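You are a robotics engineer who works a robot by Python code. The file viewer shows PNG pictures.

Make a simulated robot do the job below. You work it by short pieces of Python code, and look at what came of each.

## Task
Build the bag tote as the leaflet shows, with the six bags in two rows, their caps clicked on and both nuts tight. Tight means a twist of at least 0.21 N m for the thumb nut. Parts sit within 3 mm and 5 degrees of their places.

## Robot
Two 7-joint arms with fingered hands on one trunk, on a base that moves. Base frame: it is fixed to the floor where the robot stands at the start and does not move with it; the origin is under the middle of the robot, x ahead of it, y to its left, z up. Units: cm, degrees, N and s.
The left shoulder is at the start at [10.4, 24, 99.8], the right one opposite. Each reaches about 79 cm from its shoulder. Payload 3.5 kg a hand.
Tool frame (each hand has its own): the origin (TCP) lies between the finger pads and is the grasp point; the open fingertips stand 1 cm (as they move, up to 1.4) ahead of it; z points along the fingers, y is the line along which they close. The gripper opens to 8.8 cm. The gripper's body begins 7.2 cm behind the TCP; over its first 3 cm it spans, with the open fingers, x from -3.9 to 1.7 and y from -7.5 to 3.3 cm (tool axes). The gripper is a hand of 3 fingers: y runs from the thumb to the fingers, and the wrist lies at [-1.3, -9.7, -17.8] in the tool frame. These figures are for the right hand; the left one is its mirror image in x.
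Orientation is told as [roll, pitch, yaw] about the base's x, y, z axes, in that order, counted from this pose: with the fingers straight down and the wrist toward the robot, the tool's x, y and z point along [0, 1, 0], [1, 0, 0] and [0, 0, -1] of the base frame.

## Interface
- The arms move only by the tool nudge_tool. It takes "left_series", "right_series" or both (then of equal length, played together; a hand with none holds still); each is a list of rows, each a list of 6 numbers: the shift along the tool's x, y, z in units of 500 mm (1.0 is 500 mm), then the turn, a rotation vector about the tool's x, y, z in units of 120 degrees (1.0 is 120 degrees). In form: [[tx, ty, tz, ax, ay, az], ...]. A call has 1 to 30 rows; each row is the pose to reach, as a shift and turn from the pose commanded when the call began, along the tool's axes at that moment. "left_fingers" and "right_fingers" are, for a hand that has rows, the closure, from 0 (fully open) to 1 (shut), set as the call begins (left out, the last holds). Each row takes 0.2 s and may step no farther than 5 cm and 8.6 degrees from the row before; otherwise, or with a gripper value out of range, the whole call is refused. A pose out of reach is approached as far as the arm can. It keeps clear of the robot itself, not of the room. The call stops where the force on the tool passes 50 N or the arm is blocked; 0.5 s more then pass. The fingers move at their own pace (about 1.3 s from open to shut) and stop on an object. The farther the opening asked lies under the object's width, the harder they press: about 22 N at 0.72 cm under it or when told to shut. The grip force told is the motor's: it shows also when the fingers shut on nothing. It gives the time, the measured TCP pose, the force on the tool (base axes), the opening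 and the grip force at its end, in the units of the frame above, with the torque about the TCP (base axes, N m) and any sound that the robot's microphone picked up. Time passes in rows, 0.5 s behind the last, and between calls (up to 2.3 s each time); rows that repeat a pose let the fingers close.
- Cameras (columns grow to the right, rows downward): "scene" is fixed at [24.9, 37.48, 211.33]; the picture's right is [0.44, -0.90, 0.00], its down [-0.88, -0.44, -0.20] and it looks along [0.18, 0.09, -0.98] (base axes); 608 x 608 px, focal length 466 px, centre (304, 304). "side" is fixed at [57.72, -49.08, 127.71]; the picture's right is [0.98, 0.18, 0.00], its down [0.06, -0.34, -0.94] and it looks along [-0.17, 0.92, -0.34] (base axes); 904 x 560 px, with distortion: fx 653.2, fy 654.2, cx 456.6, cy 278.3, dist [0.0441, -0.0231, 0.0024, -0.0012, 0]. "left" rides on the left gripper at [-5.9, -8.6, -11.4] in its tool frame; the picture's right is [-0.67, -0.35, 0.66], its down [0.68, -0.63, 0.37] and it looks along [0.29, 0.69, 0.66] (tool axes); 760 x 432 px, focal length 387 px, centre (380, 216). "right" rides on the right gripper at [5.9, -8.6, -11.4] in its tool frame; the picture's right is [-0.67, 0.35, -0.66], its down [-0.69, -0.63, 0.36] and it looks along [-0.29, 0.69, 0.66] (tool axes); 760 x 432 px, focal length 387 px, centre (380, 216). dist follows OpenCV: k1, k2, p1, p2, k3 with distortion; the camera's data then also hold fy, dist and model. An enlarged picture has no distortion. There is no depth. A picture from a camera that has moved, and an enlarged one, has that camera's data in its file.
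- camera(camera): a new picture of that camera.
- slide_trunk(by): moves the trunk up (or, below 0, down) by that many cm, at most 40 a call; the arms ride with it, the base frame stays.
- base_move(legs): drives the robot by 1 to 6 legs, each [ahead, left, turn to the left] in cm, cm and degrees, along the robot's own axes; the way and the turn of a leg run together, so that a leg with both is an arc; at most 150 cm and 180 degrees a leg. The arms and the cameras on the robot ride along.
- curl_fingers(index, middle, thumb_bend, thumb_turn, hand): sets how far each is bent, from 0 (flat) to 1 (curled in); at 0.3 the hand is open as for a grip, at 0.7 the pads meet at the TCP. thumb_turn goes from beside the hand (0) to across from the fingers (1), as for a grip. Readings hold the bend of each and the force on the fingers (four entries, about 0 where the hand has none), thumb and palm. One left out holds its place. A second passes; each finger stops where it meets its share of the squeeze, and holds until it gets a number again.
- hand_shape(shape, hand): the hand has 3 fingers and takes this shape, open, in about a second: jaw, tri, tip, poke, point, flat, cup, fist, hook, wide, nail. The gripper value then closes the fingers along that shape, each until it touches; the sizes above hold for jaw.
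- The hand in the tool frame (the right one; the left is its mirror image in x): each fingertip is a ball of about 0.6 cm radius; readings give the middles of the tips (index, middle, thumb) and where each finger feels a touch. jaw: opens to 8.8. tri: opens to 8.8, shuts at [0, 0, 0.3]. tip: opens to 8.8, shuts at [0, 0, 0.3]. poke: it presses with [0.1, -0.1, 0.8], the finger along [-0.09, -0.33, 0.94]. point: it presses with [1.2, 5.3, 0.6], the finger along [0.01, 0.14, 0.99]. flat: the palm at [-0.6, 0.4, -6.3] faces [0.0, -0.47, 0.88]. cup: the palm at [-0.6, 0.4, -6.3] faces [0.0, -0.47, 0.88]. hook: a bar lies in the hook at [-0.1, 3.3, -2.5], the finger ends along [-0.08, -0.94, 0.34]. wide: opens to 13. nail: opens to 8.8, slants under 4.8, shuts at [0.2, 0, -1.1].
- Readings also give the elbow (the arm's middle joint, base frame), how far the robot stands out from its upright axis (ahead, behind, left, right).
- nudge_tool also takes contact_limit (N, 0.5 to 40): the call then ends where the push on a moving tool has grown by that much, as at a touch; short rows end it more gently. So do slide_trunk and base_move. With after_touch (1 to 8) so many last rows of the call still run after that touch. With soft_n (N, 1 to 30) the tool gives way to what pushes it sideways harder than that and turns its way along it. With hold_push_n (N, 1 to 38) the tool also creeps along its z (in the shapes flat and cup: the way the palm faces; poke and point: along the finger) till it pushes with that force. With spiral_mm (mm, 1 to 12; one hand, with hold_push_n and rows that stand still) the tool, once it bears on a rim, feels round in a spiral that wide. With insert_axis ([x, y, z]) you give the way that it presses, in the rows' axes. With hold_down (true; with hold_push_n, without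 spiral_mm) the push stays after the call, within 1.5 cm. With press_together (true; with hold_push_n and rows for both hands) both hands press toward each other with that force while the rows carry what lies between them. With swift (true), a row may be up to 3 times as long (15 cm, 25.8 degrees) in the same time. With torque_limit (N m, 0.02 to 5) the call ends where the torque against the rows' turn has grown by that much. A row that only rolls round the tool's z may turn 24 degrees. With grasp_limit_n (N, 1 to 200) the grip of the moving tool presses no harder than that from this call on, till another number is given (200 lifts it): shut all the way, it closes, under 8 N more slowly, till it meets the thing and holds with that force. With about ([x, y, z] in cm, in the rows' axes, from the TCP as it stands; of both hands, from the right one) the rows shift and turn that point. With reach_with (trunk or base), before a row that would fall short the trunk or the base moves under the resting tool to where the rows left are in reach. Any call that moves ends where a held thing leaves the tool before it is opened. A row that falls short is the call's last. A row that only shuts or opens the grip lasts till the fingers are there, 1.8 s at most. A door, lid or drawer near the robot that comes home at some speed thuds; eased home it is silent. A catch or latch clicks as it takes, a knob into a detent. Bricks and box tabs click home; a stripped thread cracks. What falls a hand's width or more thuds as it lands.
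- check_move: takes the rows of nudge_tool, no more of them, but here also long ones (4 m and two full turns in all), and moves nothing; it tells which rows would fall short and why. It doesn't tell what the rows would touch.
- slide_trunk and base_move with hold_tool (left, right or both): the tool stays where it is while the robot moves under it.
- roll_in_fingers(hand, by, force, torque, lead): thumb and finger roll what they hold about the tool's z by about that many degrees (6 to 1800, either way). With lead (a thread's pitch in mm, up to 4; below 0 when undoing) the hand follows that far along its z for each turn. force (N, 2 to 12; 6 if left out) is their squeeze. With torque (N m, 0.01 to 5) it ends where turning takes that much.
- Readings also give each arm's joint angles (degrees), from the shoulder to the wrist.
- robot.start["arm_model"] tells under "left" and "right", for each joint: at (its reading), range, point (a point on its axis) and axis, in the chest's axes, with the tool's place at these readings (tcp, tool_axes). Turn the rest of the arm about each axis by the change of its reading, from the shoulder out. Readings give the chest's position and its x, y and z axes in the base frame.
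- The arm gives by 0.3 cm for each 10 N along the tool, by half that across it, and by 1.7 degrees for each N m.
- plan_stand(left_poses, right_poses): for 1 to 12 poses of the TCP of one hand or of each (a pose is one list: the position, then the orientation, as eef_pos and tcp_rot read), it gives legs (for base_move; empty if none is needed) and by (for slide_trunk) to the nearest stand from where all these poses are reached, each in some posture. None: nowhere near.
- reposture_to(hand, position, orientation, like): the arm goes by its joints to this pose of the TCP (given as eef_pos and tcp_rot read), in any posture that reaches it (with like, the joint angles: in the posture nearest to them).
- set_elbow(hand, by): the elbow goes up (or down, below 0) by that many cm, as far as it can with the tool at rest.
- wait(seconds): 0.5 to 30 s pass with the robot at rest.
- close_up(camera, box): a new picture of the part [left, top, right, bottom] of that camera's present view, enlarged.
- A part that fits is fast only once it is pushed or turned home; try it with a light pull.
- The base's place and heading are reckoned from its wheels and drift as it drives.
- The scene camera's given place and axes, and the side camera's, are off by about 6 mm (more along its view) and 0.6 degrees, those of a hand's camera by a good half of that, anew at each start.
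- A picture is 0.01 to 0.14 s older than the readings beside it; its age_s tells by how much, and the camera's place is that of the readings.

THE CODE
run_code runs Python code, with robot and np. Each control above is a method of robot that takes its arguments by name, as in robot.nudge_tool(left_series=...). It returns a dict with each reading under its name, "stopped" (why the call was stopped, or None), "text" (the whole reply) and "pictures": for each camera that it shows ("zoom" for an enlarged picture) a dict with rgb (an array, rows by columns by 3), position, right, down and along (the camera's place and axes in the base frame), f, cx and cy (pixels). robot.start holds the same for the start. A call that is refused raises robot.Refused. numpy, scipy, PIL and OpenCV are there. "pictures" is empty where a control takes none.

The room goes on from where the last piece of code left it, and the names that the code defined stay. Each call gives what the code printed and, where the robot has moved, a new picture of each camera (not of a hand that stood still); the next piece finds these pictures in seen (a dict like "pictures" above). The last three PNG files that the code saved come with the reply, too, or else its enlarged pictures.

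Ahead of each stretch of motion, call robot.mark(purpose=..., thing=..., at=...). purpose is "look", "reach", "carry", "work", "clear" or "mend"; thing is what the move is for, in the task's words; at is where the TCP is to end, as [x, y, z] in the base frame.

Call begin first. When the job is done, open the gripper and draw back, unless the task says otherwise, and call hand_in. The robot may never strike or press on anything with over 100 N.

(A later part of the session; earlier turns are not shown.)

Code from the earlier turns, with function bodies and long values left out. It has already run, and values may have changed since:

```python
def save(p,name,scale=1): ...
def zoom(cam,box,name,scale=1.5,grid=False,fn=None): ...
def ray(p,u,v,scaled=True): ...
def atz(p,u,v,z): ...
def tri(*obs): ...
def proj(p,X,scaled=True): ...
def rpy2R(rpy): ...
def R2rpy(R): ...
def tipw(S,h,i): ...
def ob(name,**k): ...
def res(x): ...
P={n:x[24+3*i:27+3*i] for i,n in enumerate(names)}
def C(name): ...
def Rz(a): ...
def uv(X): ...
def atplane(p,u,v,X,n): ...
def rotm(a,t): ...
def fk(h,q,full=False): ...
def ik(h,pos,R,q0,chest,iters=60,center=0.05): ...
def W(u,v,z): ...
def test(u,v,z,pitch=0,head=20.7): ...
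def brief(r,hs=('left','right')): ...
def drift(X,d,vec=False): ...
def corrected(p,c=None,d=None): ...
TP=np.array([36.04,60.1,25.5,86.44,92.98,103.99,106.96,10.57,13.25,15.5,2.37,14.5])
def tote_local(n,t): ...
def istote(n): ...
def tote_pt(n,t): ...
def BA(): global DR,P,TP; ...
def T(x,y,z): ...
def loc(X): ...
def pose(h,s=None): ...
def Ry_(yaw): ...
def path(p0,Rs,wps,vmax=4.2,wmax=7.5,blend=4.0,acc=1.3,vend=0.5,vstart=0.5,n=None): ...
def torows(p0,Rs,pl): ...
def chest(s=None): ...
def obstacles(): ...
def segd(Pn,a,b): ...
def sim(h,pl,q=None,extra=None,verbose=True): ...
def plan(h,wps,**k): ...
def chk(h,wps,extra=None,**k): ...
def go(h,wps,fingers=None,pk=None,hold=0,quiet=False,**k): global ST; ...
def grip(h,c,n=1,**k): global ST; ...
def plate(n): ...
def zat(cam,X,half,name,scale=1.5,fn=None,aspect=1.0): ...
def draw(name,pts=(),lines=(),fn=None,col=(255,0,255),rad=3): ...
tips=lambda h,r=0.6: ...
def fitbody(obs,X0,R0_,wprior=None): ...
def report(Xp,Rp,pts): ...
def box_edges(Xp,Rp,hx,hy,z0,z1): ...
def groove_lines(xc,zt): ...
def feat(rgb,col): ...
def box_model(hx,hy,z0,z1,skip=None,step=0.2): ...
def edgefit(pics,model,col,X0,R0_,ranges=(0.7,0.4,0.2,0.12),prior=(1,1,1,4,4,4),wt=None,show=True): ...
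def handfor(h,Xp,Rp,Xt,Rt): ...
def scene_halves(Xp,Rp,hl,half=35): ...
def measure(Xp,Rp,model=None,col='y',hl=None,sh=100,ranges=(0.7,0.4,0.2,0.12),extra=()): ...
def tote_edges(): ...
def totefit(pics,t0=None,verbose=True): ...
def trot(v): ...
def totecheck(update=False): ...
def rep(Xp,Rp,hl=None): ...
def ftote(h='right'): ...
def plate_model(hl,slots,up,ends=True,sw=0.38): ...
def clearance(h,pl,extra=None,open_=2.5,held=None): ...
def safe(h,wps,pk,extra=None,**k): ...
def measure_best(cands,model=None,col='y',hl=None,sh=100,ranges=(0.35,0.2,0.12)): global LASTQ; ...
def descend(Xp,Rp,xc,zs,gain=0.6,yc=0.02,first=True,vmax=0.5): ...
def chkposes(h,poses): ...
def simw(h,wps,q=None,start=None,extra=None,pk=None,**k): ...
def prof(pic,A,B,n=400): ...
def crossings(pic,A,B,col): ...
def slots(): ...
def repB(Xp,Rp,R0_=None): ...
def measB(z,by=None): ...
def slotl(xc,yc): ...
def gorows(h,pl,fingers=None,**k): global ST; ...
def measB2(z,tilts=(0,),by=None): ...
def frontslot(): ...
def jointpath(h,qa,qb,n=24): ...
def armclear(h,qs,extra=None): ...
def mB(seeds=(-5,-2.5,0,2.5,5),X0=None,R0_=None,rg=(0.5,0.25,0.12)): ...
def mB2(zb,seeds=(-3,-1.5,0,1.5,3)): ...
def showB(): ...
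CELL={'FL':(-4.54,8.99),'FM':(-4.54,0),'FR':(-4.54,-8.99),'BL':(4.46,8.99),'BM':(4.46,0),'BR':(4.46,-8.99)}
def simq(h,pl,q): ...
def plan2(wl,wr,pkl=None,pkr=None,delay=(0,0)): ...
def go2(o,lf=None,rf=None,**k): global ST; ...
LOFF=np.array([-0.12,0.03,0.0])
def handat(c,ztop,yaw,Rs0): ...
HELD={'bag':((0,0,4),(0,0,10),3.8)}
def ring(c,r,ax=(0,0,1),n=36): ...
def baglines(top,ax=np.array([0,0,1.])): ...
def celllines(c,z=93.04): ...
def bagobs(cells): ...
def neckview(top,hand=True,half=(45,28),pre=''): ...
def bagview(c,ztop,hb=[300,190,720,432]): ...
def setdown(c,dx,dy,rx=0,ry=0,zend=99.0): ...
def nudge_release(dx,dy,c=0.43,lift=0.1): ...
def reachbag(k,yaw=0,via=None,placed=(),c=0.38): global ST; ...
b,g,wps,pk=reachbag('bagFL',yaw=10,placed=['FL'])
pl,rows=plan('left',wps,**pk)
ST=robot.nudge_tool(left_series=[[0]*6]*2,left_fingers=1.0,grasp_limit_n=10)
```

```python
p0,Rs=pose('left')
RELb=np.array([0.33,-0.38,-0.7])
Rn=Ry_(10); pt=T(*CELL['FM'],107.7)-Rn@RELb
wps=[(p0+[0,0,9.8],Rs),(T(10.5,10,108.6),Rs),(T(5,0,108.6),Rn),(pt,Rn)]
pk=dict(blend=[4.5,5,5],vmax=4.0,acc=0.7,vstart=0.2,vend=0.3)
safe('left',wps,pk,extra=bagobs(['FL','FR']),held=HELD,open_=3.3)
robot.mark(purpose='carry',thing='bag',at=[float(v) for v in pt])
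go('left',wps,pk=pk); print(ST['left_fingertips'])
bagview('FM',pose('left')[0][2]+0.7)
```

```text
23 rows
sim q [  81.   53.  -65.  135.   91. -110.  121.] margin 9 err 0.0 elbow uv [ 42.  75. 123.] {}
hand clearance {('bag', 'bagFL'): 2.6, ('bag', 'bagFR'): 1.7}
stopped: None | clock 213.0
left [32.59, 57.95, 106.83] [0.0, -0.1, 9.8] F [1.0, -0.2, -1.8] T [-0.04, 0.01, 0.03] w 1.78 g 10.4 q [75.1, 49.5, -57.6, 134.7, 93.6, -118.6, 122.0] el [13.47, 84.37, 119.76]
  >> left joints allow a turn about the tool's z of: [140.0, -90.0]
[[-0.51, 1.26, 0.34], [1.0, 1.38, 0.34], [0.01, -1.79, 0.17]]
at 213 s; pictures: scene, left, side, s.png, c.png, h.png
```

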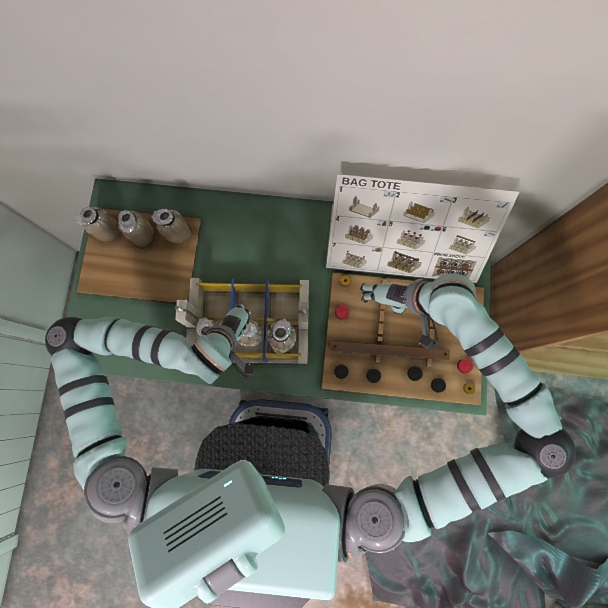

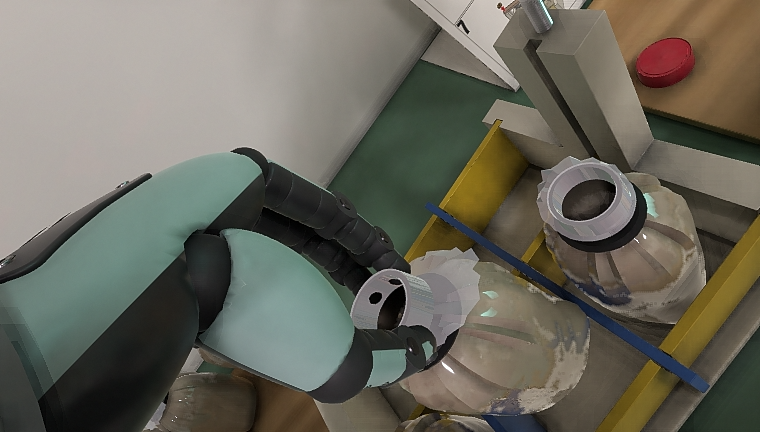

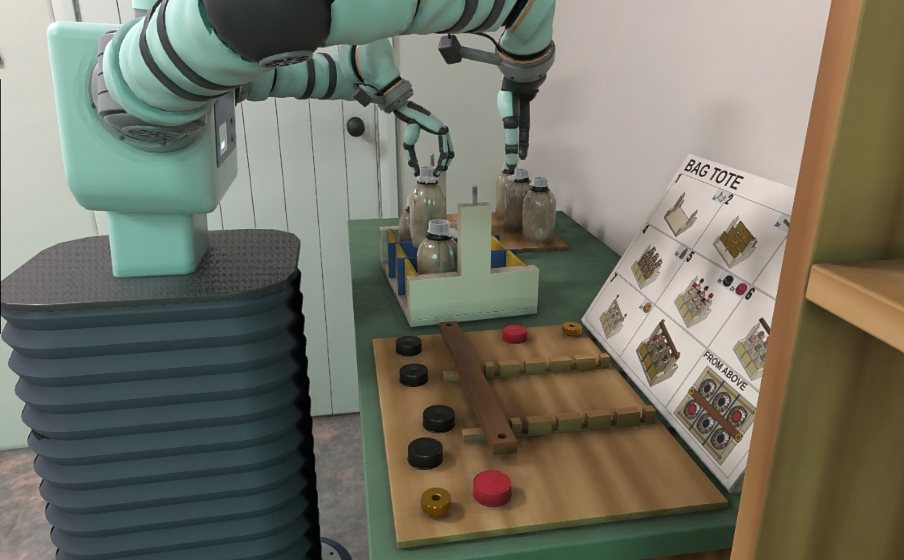

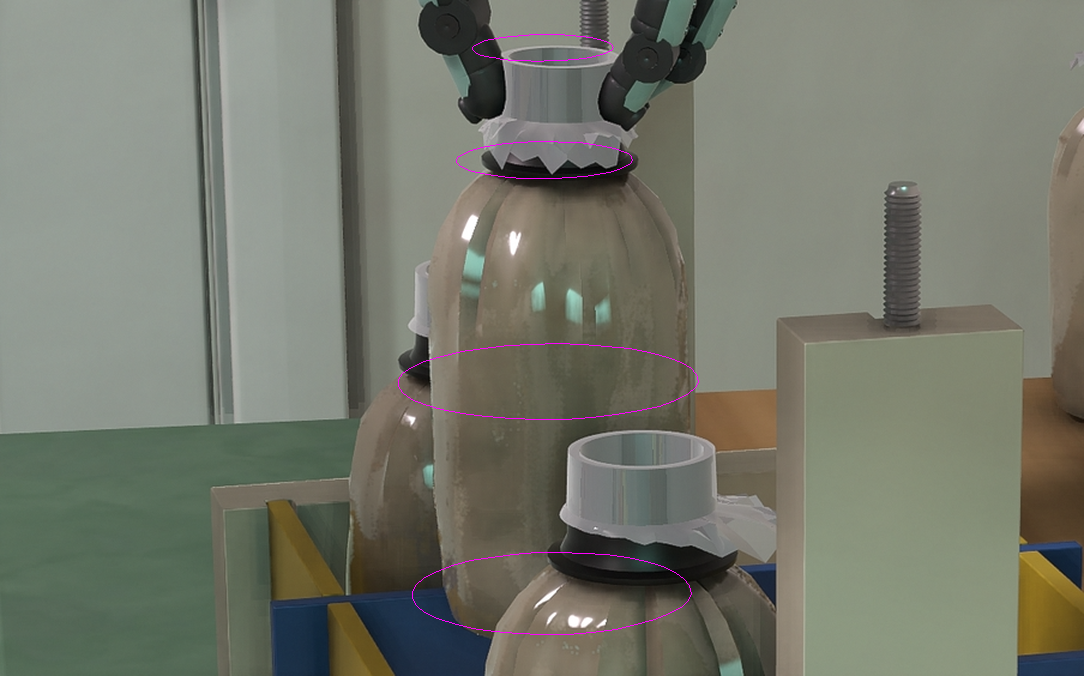

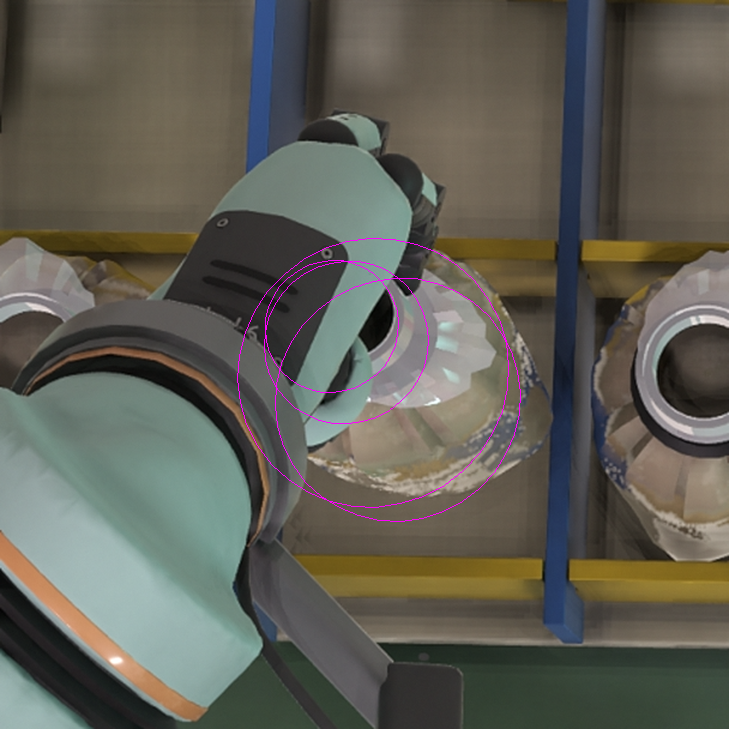

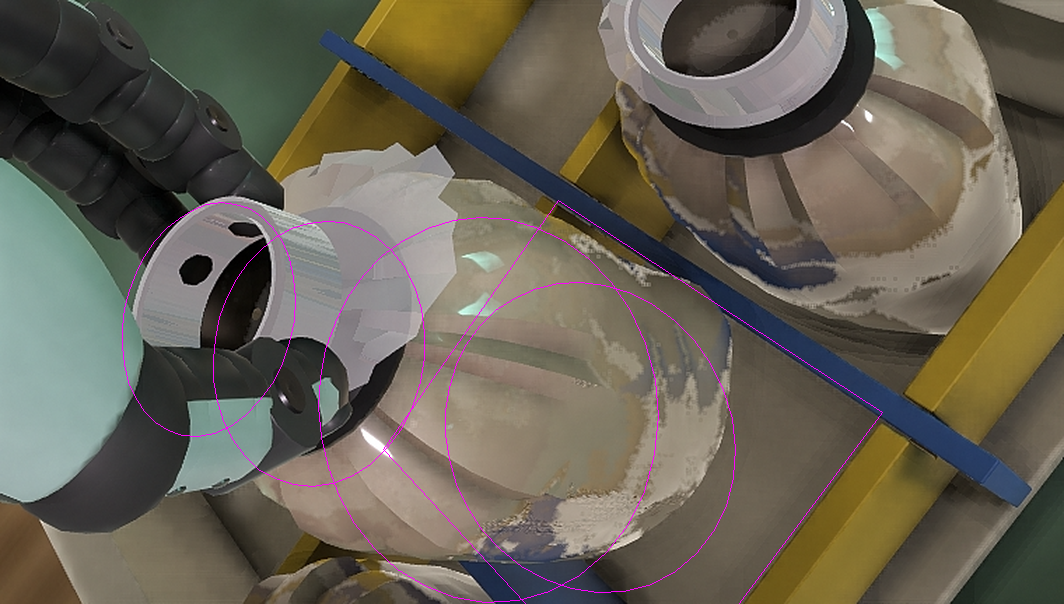

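```python
setdown('FM',-0.33,0.05,0,0,zend=99.2)
bagview('FM',100.25)
```

```text
stopped: stopped in row 18 (left hand): the force on the tool changed by as much as was asked; the commanded pose now lies on the row's line, as far along as the tool got | clock 217.1
left [32.24, 57.72, 99.7] [0.1, -0.1, 9.8] F [0.1, -0.6, -2.2] T [0.05, 0.04, -0.03] w 1.77 g 10.0 q [63.9, 46.4, -62.1, 134.2, 77.3, -115.3, 118.6] el [11.93, 83.95, 113.9]
  >> left joints allow a turn about the tool's z of: [170.0, -30.0] | stopped in row 18 (left hand): the force on the tool changed by as much as was asked; the commanded pose now lies on the row's line, as far along as the tool got
at 217 s; pictures: scene, left, side, s.png, c.png, h.png
```

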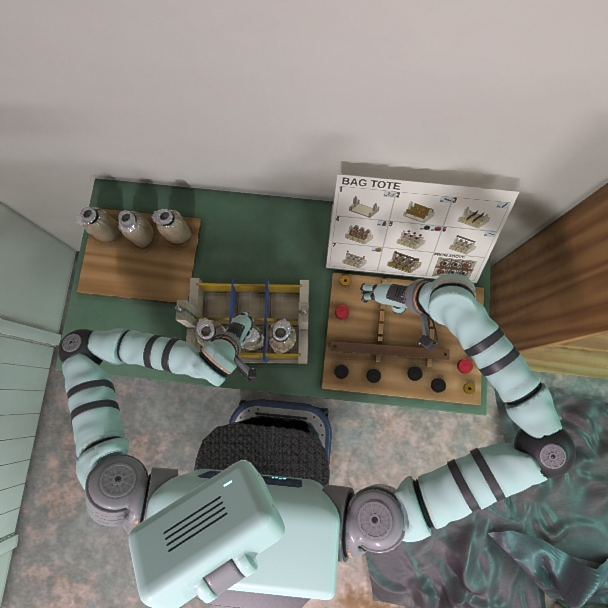

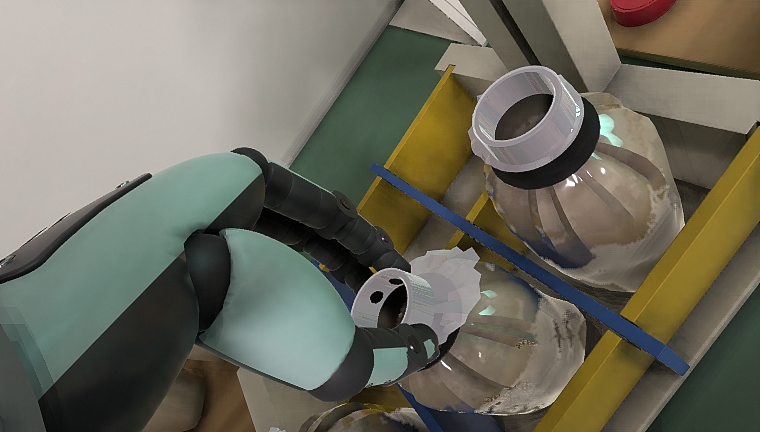

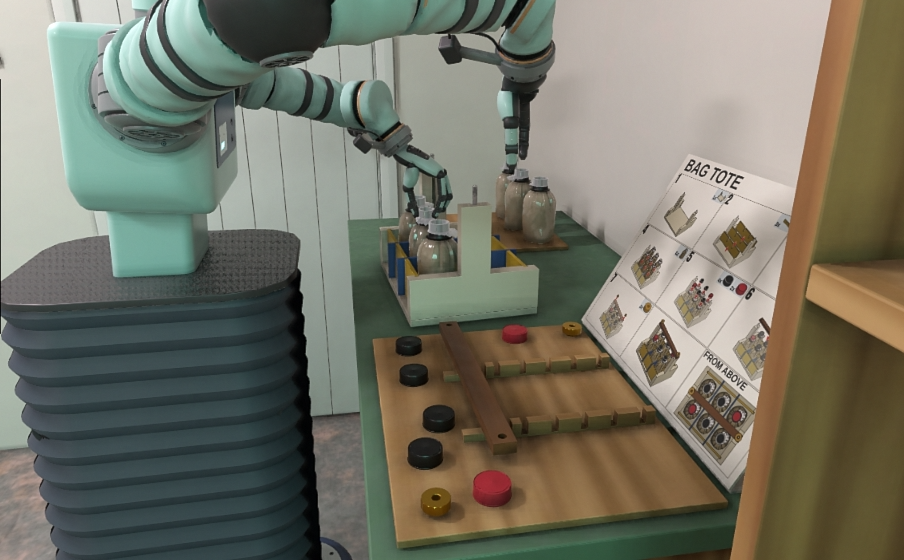

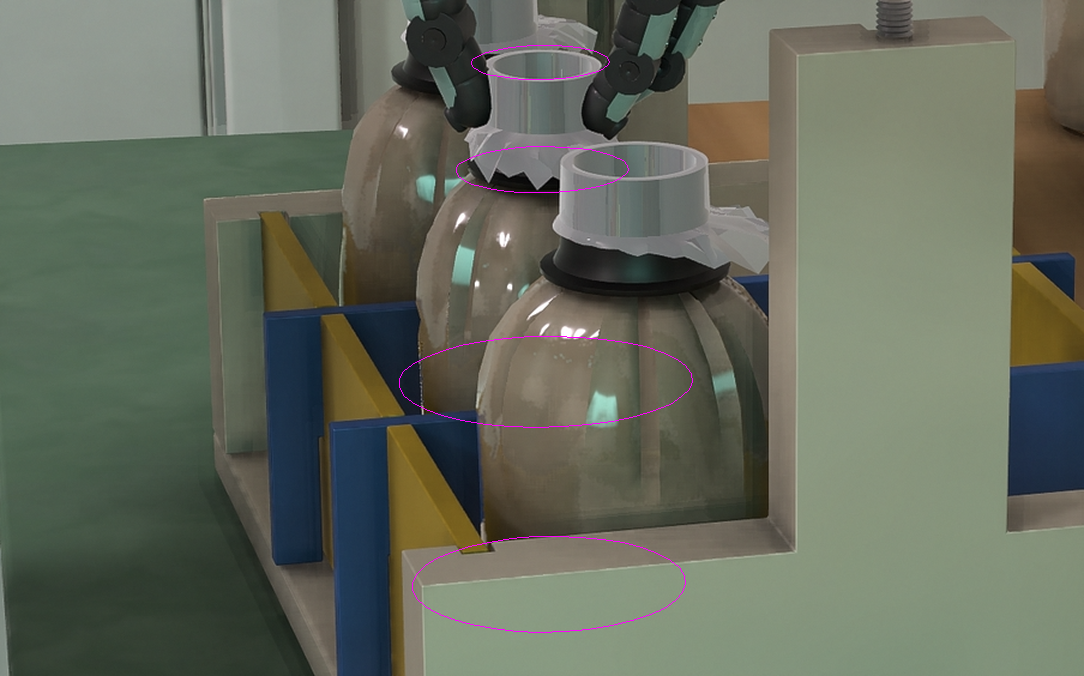

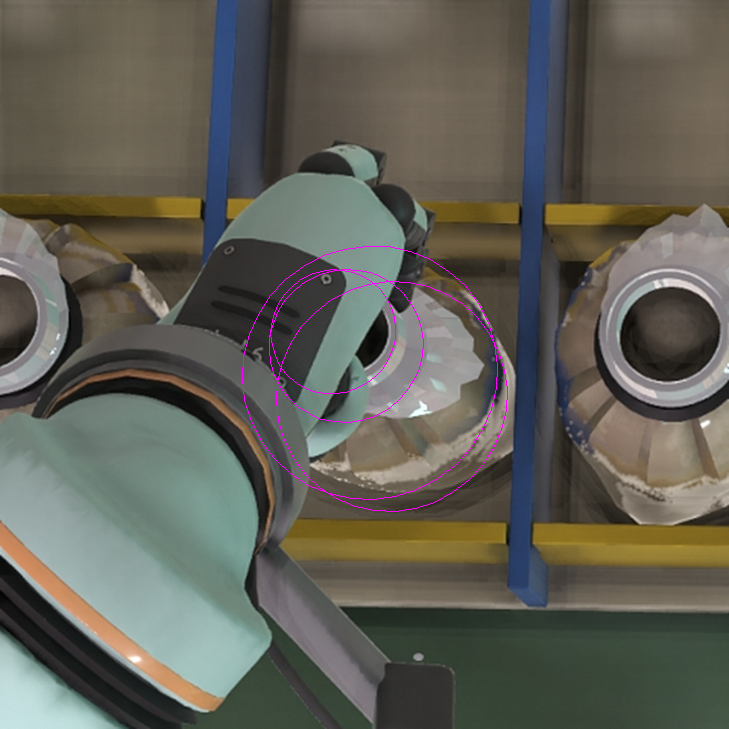

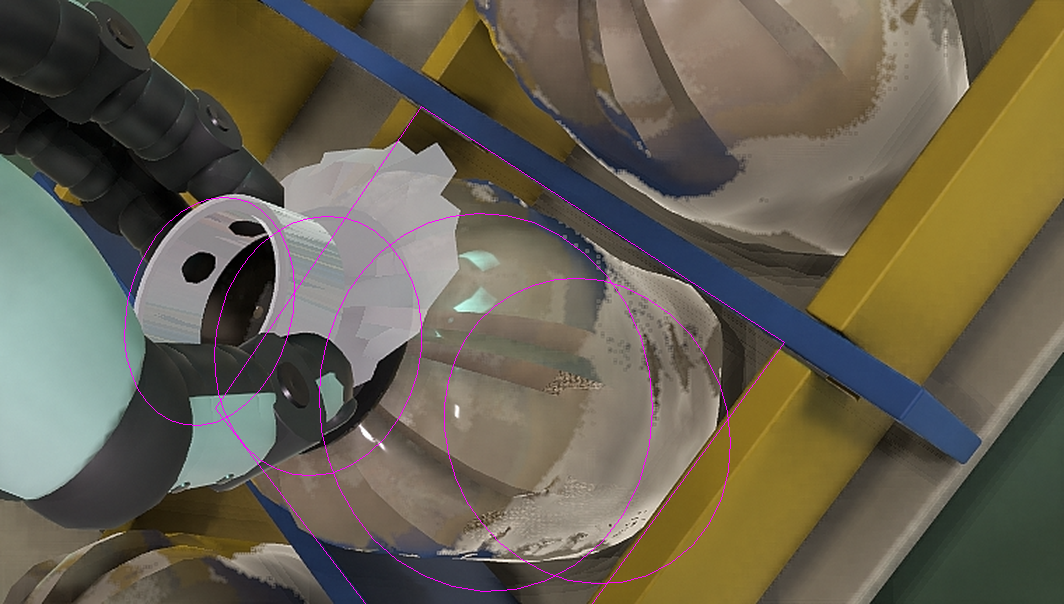

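```python
nudge_release(0,0,c=0.40)
neckview(T(*CELL['FM'],100.25),pre='a')
b,g,wps,pk=reachbag('bagBR',yaw=10,placed=['FL','FR'])
pl,rows=plan('left',wps,**pk); print(np.array([loc(p) for p,R in pl]).round(1).tolist())
```

```text
stopped: None | clock 218.5
left [32.23, 57.76, 99.66] [0.1, -0.1, 9.8] F [-1.0, 0.7, -0.9] T [0.0, -0.03, 0.01] w 5.31 g 0.1 q [63.7, 46.5, -62.1, 134.1, 77.1, -115.2, 118.4] el [12.07, 84.11, 113.86]
  >> left joints allow a turn about the tool's z of: [170.0, -30.0]
tips [[-0.51, 3.21, 0.37], [0.91, 3.16, 0.29], [0.04, -3.39, 0.33]] ff [0.0, 0.0, 0.1, 0.0, 0.0, 0.0]
18 rows
sim q [ 64.  48. -42.  57.  84. -68.  23.] margin 9 err 0.0 elbow uv [ 41.  75. 115.] {}
hand clearance {}
[[-4.5, -0.7, 100.8], [-4.5, -0.7, 103.1], [-4.5, -0.6, 106.7], [-3.6, 0.0, 109.6], [-1.5, 1.5, 111.0], [1.6, 3.8, 111.0], [4.9, 6.2, 110.7], [8.2, 8.6, 110.4], [11.5, 11.1, 110.1], [14.9, 13.5, 109.8], [18.2, 15.9, 109.5], [21.5, 18.3, 109.2], [23.9, 20.1, 107.9], [25.1, 21.0, 105.6], [25.5, 21.2, 103.1], [25.5, 21.2, 100.9], [25.5, 21.2, 99.5], [25.5, 21.2, 98.8]]
at 219 s; pictures: scene, left, side, asc.png
```

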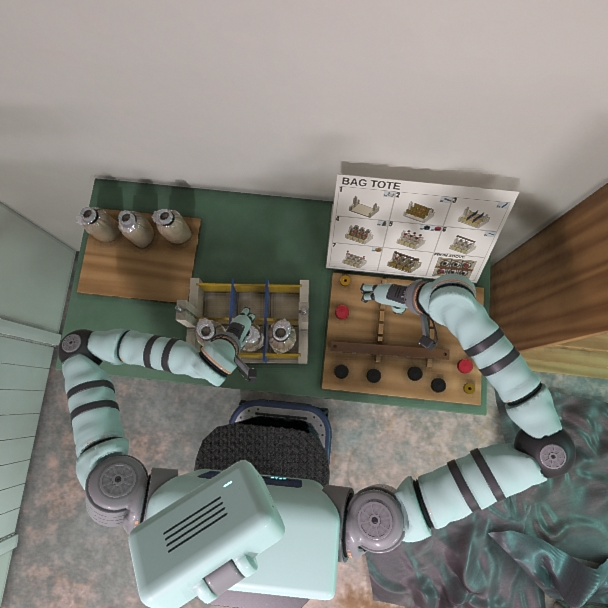

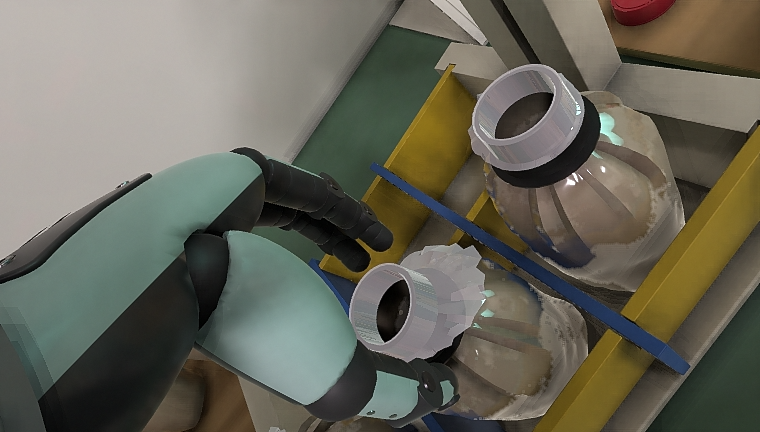

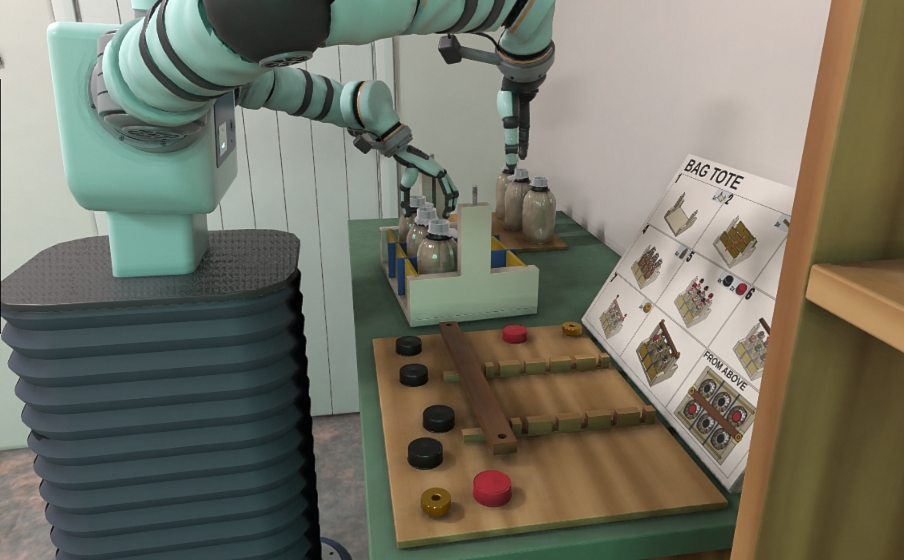

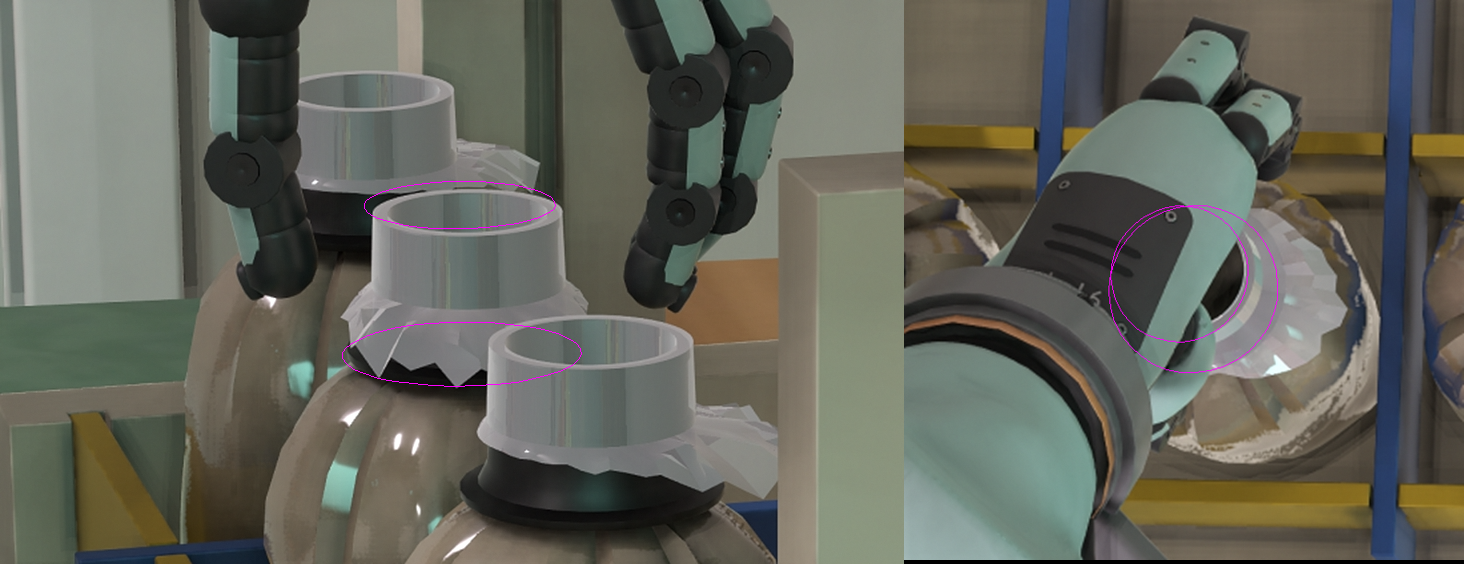

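```python
def fetch(b,g,wps,pk):
    global ST
    robot.mark(purpose='reach',thing='bag',at=[float(v) for v in g])
    go('left',wps,pk=pk,fingers=0.38)
    assert ST['stopped'] is None and np.linalg.norm(pose('left')[0]-g)<0.5
    ST=robot.nudge_tool(left_series=[[0]*6]*2,left_fingers=1.0,grasp_limit_n=10); brief(ST,('left',)); print(ST['left_fingertips'],ST['left_finger forces'])
    neckview(b,pre='g')
    return ST['left_gripper_force']>4 and 1.5<ST['left_width']<3.3
ok=fetch(b,g,wps,pk)
if ok:
    p0,Rs=pose('left')
    RELb=np.array([0.3,-0.2,-0.7])
    Rn=Ry_(10); pt=T(*CELL['BR'],107.7)-Rn@RELb
    wps=[(p0+[0,0,9.8],Rs),(T(7.5,-4,108.6),Rn),(pt,Rn)]
    pk=dict(blend=[4.5,4],vmax=4.0,acc=0.7,vstart=0.2,vend=0.3)
    safe('left',wps,pk,extra=bagobs(['FL','FR','FM']),held=HELD,open_=3.3)
```

```text
stopped: None | clock 222.9
left [49.38, 90.82, 98.69] [0.2, 0.0, 10.4] F [-0.2, -0.4, 0.3] T [-0.01, 0.05, -0.02] w 5.53 g 0.1 q [60.7, 45.7, -33.4, 59.3, 79.1, -73.4, 24.5] el [11.36, 84.53, 113.5]
  >> left joints allow a turn about the tool's z of: [30.0, -90.0]
stopped: None | clock 225.0
left [49.37, 90.79, 98.69] [0.2, 0.0, 10.3] F [0.6, -0.3, 0.6] T [0.03, -0.04, -0.01] w 2.23 g 10.4 q [60.6, 45.8, -33.4, 59.6, 79.1, -73.4, 24.7] el [11.35, 84.3, 113.42]
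  >> left joints allow a turn about the tool's z of: [30.0, -90.0]
[[-0.49, 1.58, 0.27], [0.92, 1.5, 0.21], [0.0, -1.89, 0.22]] [5.7, 2.5, 0.0, 0.0, 7.8, 0.0]
19 rows
sim q [  82.   34.  -62.  105.   85. -107.  106.] margin 38 err 0.0 elbow uv [ 46.  66. 120.] {}
hand clearance {('bag', 'postR'): 0.6, ('bag', 'bagFR'): 2.2}
at 225 s; pictures: scene, left, side, gsc.png
```

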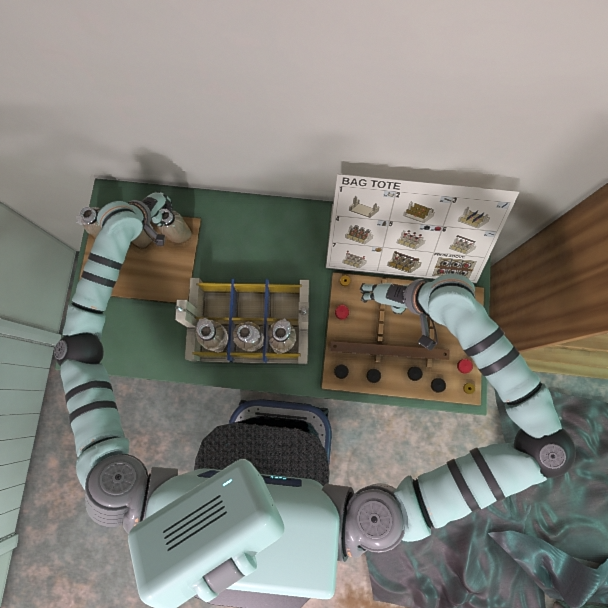

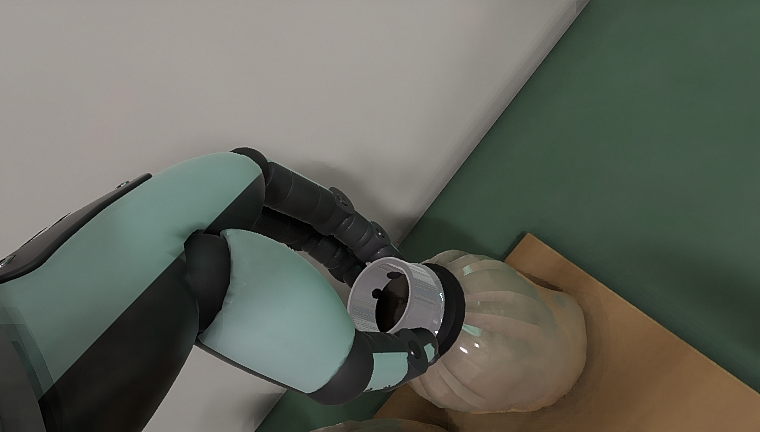

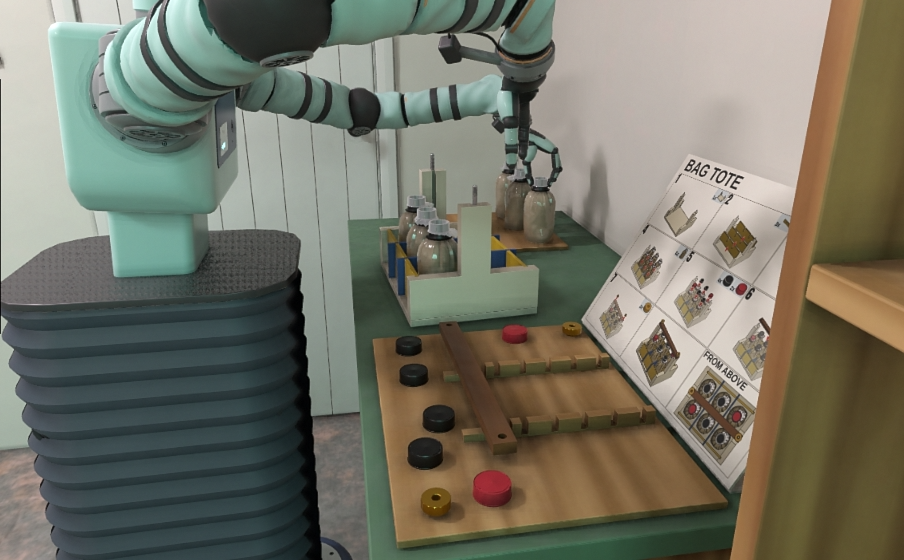

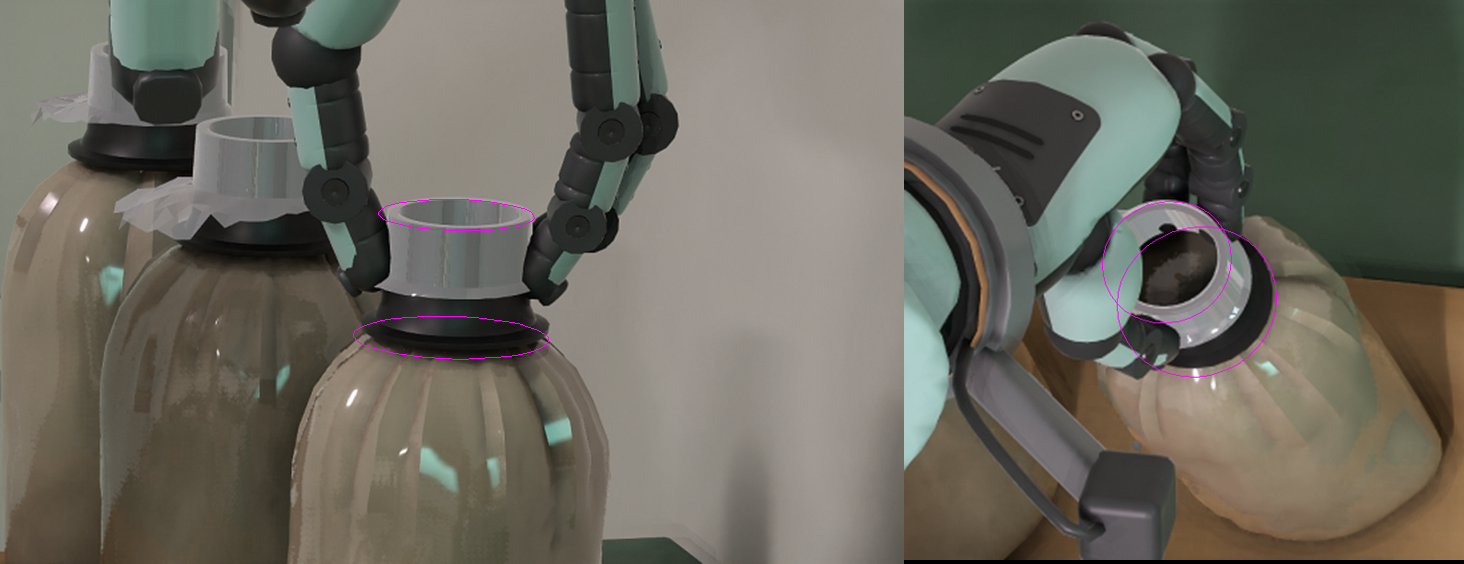

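```python
RELb=np.array([0.25,-0.08,-0.7]); pt=T(*CELL['BR'],107.7)-Rn@RELb
wps=[(p0+[0,0,9.8],Rs),(T(7.5,-4,108.6),Rn),(pt,Rn)]
robot.mark(purpose='carry',thing='bag',at=[float(v) for v in pt])
go('left',wps,pk=pk); print(ST['left_fingertips'])
bagview('BR',pose('left')[0][2]+0.7)
```

```text
stopped: None | clock 229.9
left [44.25, 53.94, 107.2] [-0.3, 0.1, 10.0] F [-0.2, -0.1, -3.0] T [-0.03, -0.03, 0.01] w 2.14 g 10.0 q [77.7, 31.2, -55.0, 105.9, 85.3, -115.0, 106.4] el [19.64, 76.88, 117.44]
  >> left joints allow a turn about the tool's z of: [140.0, -80.0]
[[-0.48, 1.38, 0.27], [1.05, 1.38, 0.28], [-0.05, -1.85, 0.2]]
at 230 s; pictures: scene, left, side, s.png, c.png, h.png
```

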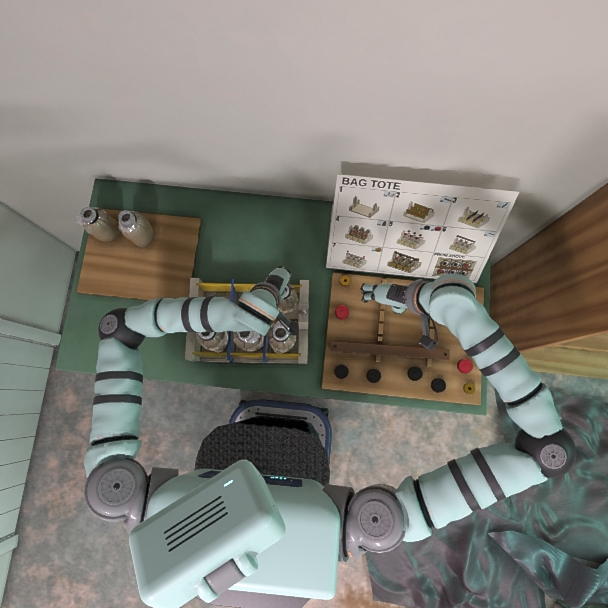

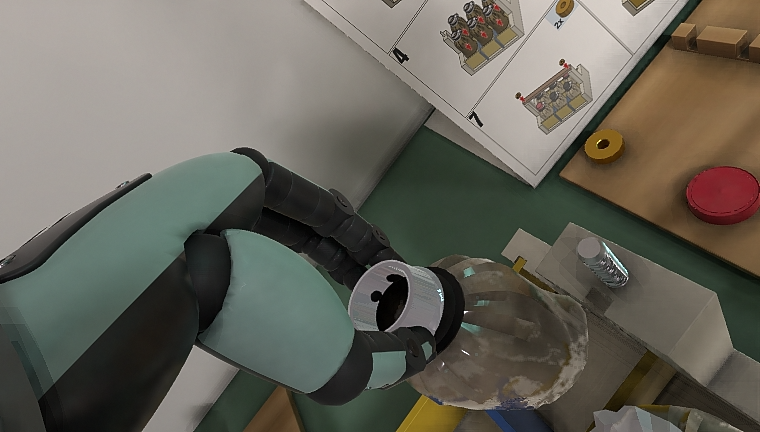

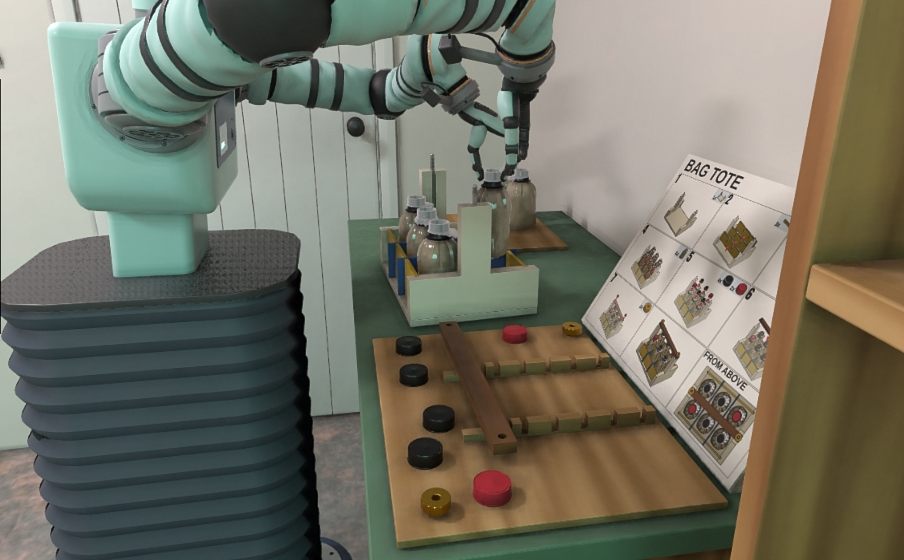

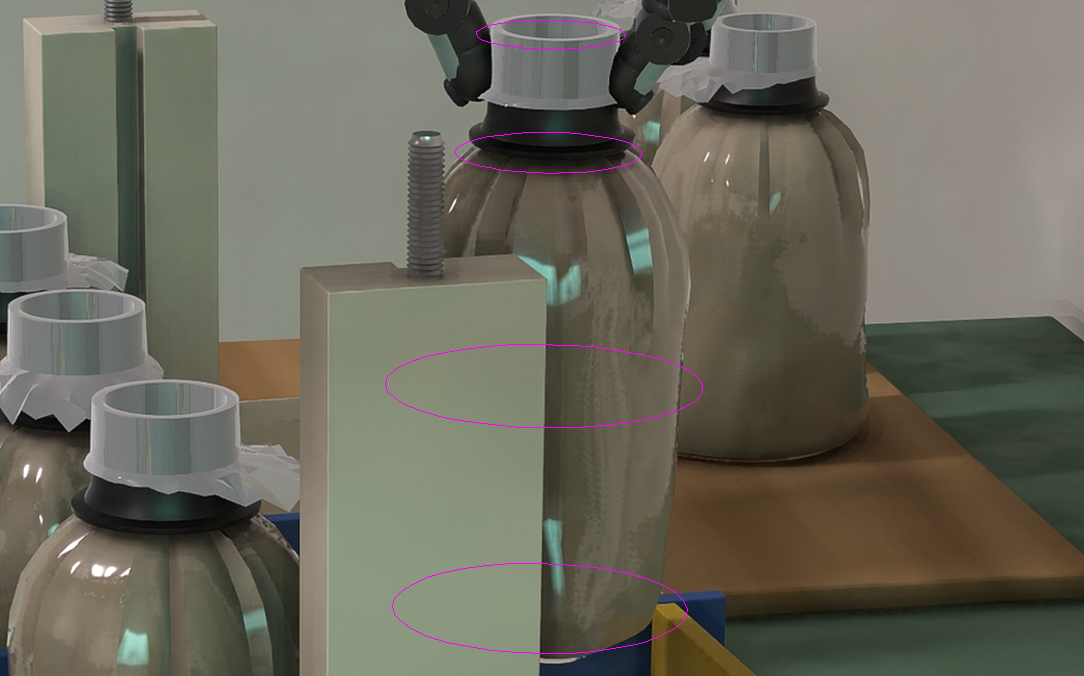

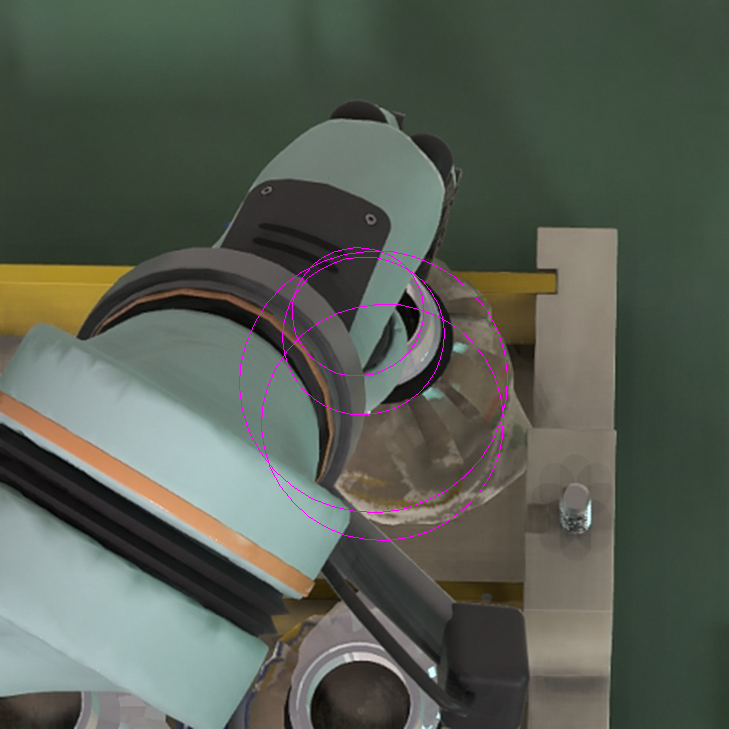

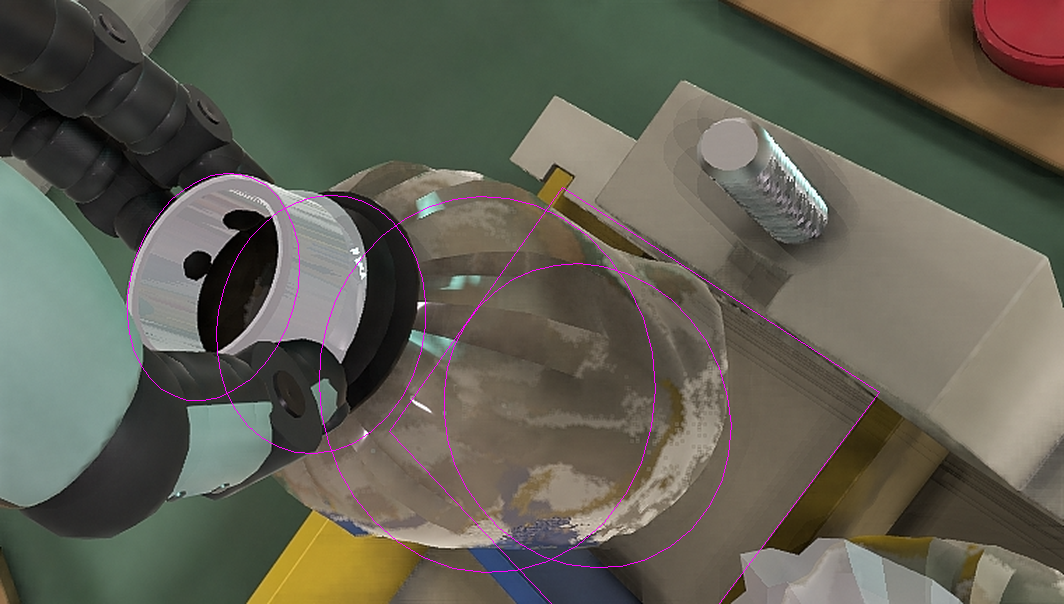

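```python
setdown('BR',-0.08,0.13,0,0,zend=98.9)
bagview('BR',100.25)
```

```text
stopped: stopped in row 19 (left hand): the force on the tool changed by as much as was asked; the commanded pose now lies on the row's line, as far along as the tool got | clock 234.3
left [43.9, 54.27, 99.28] [-0.3, 0.1, 10.0] F [0.1, 0.0, -0.8] T [0.0, -0.04, 0.0] w 2.14 g 9.4 q [67.8, 29.5, -58.6, 105.8, 71.3, -107.8, 102.4] el [17.96, 77.21, 111.75]
  >> left joints allow a turn about the tool's z of: [170.0, -50.0] | stopped in row 19 (left hand): the force on the tool changed by as much as was asked; the commanded pose now lies on the row's line, as far along as the tool got
at 234 s; pictures: scene, left, side, s.png, c.png, h.png
```

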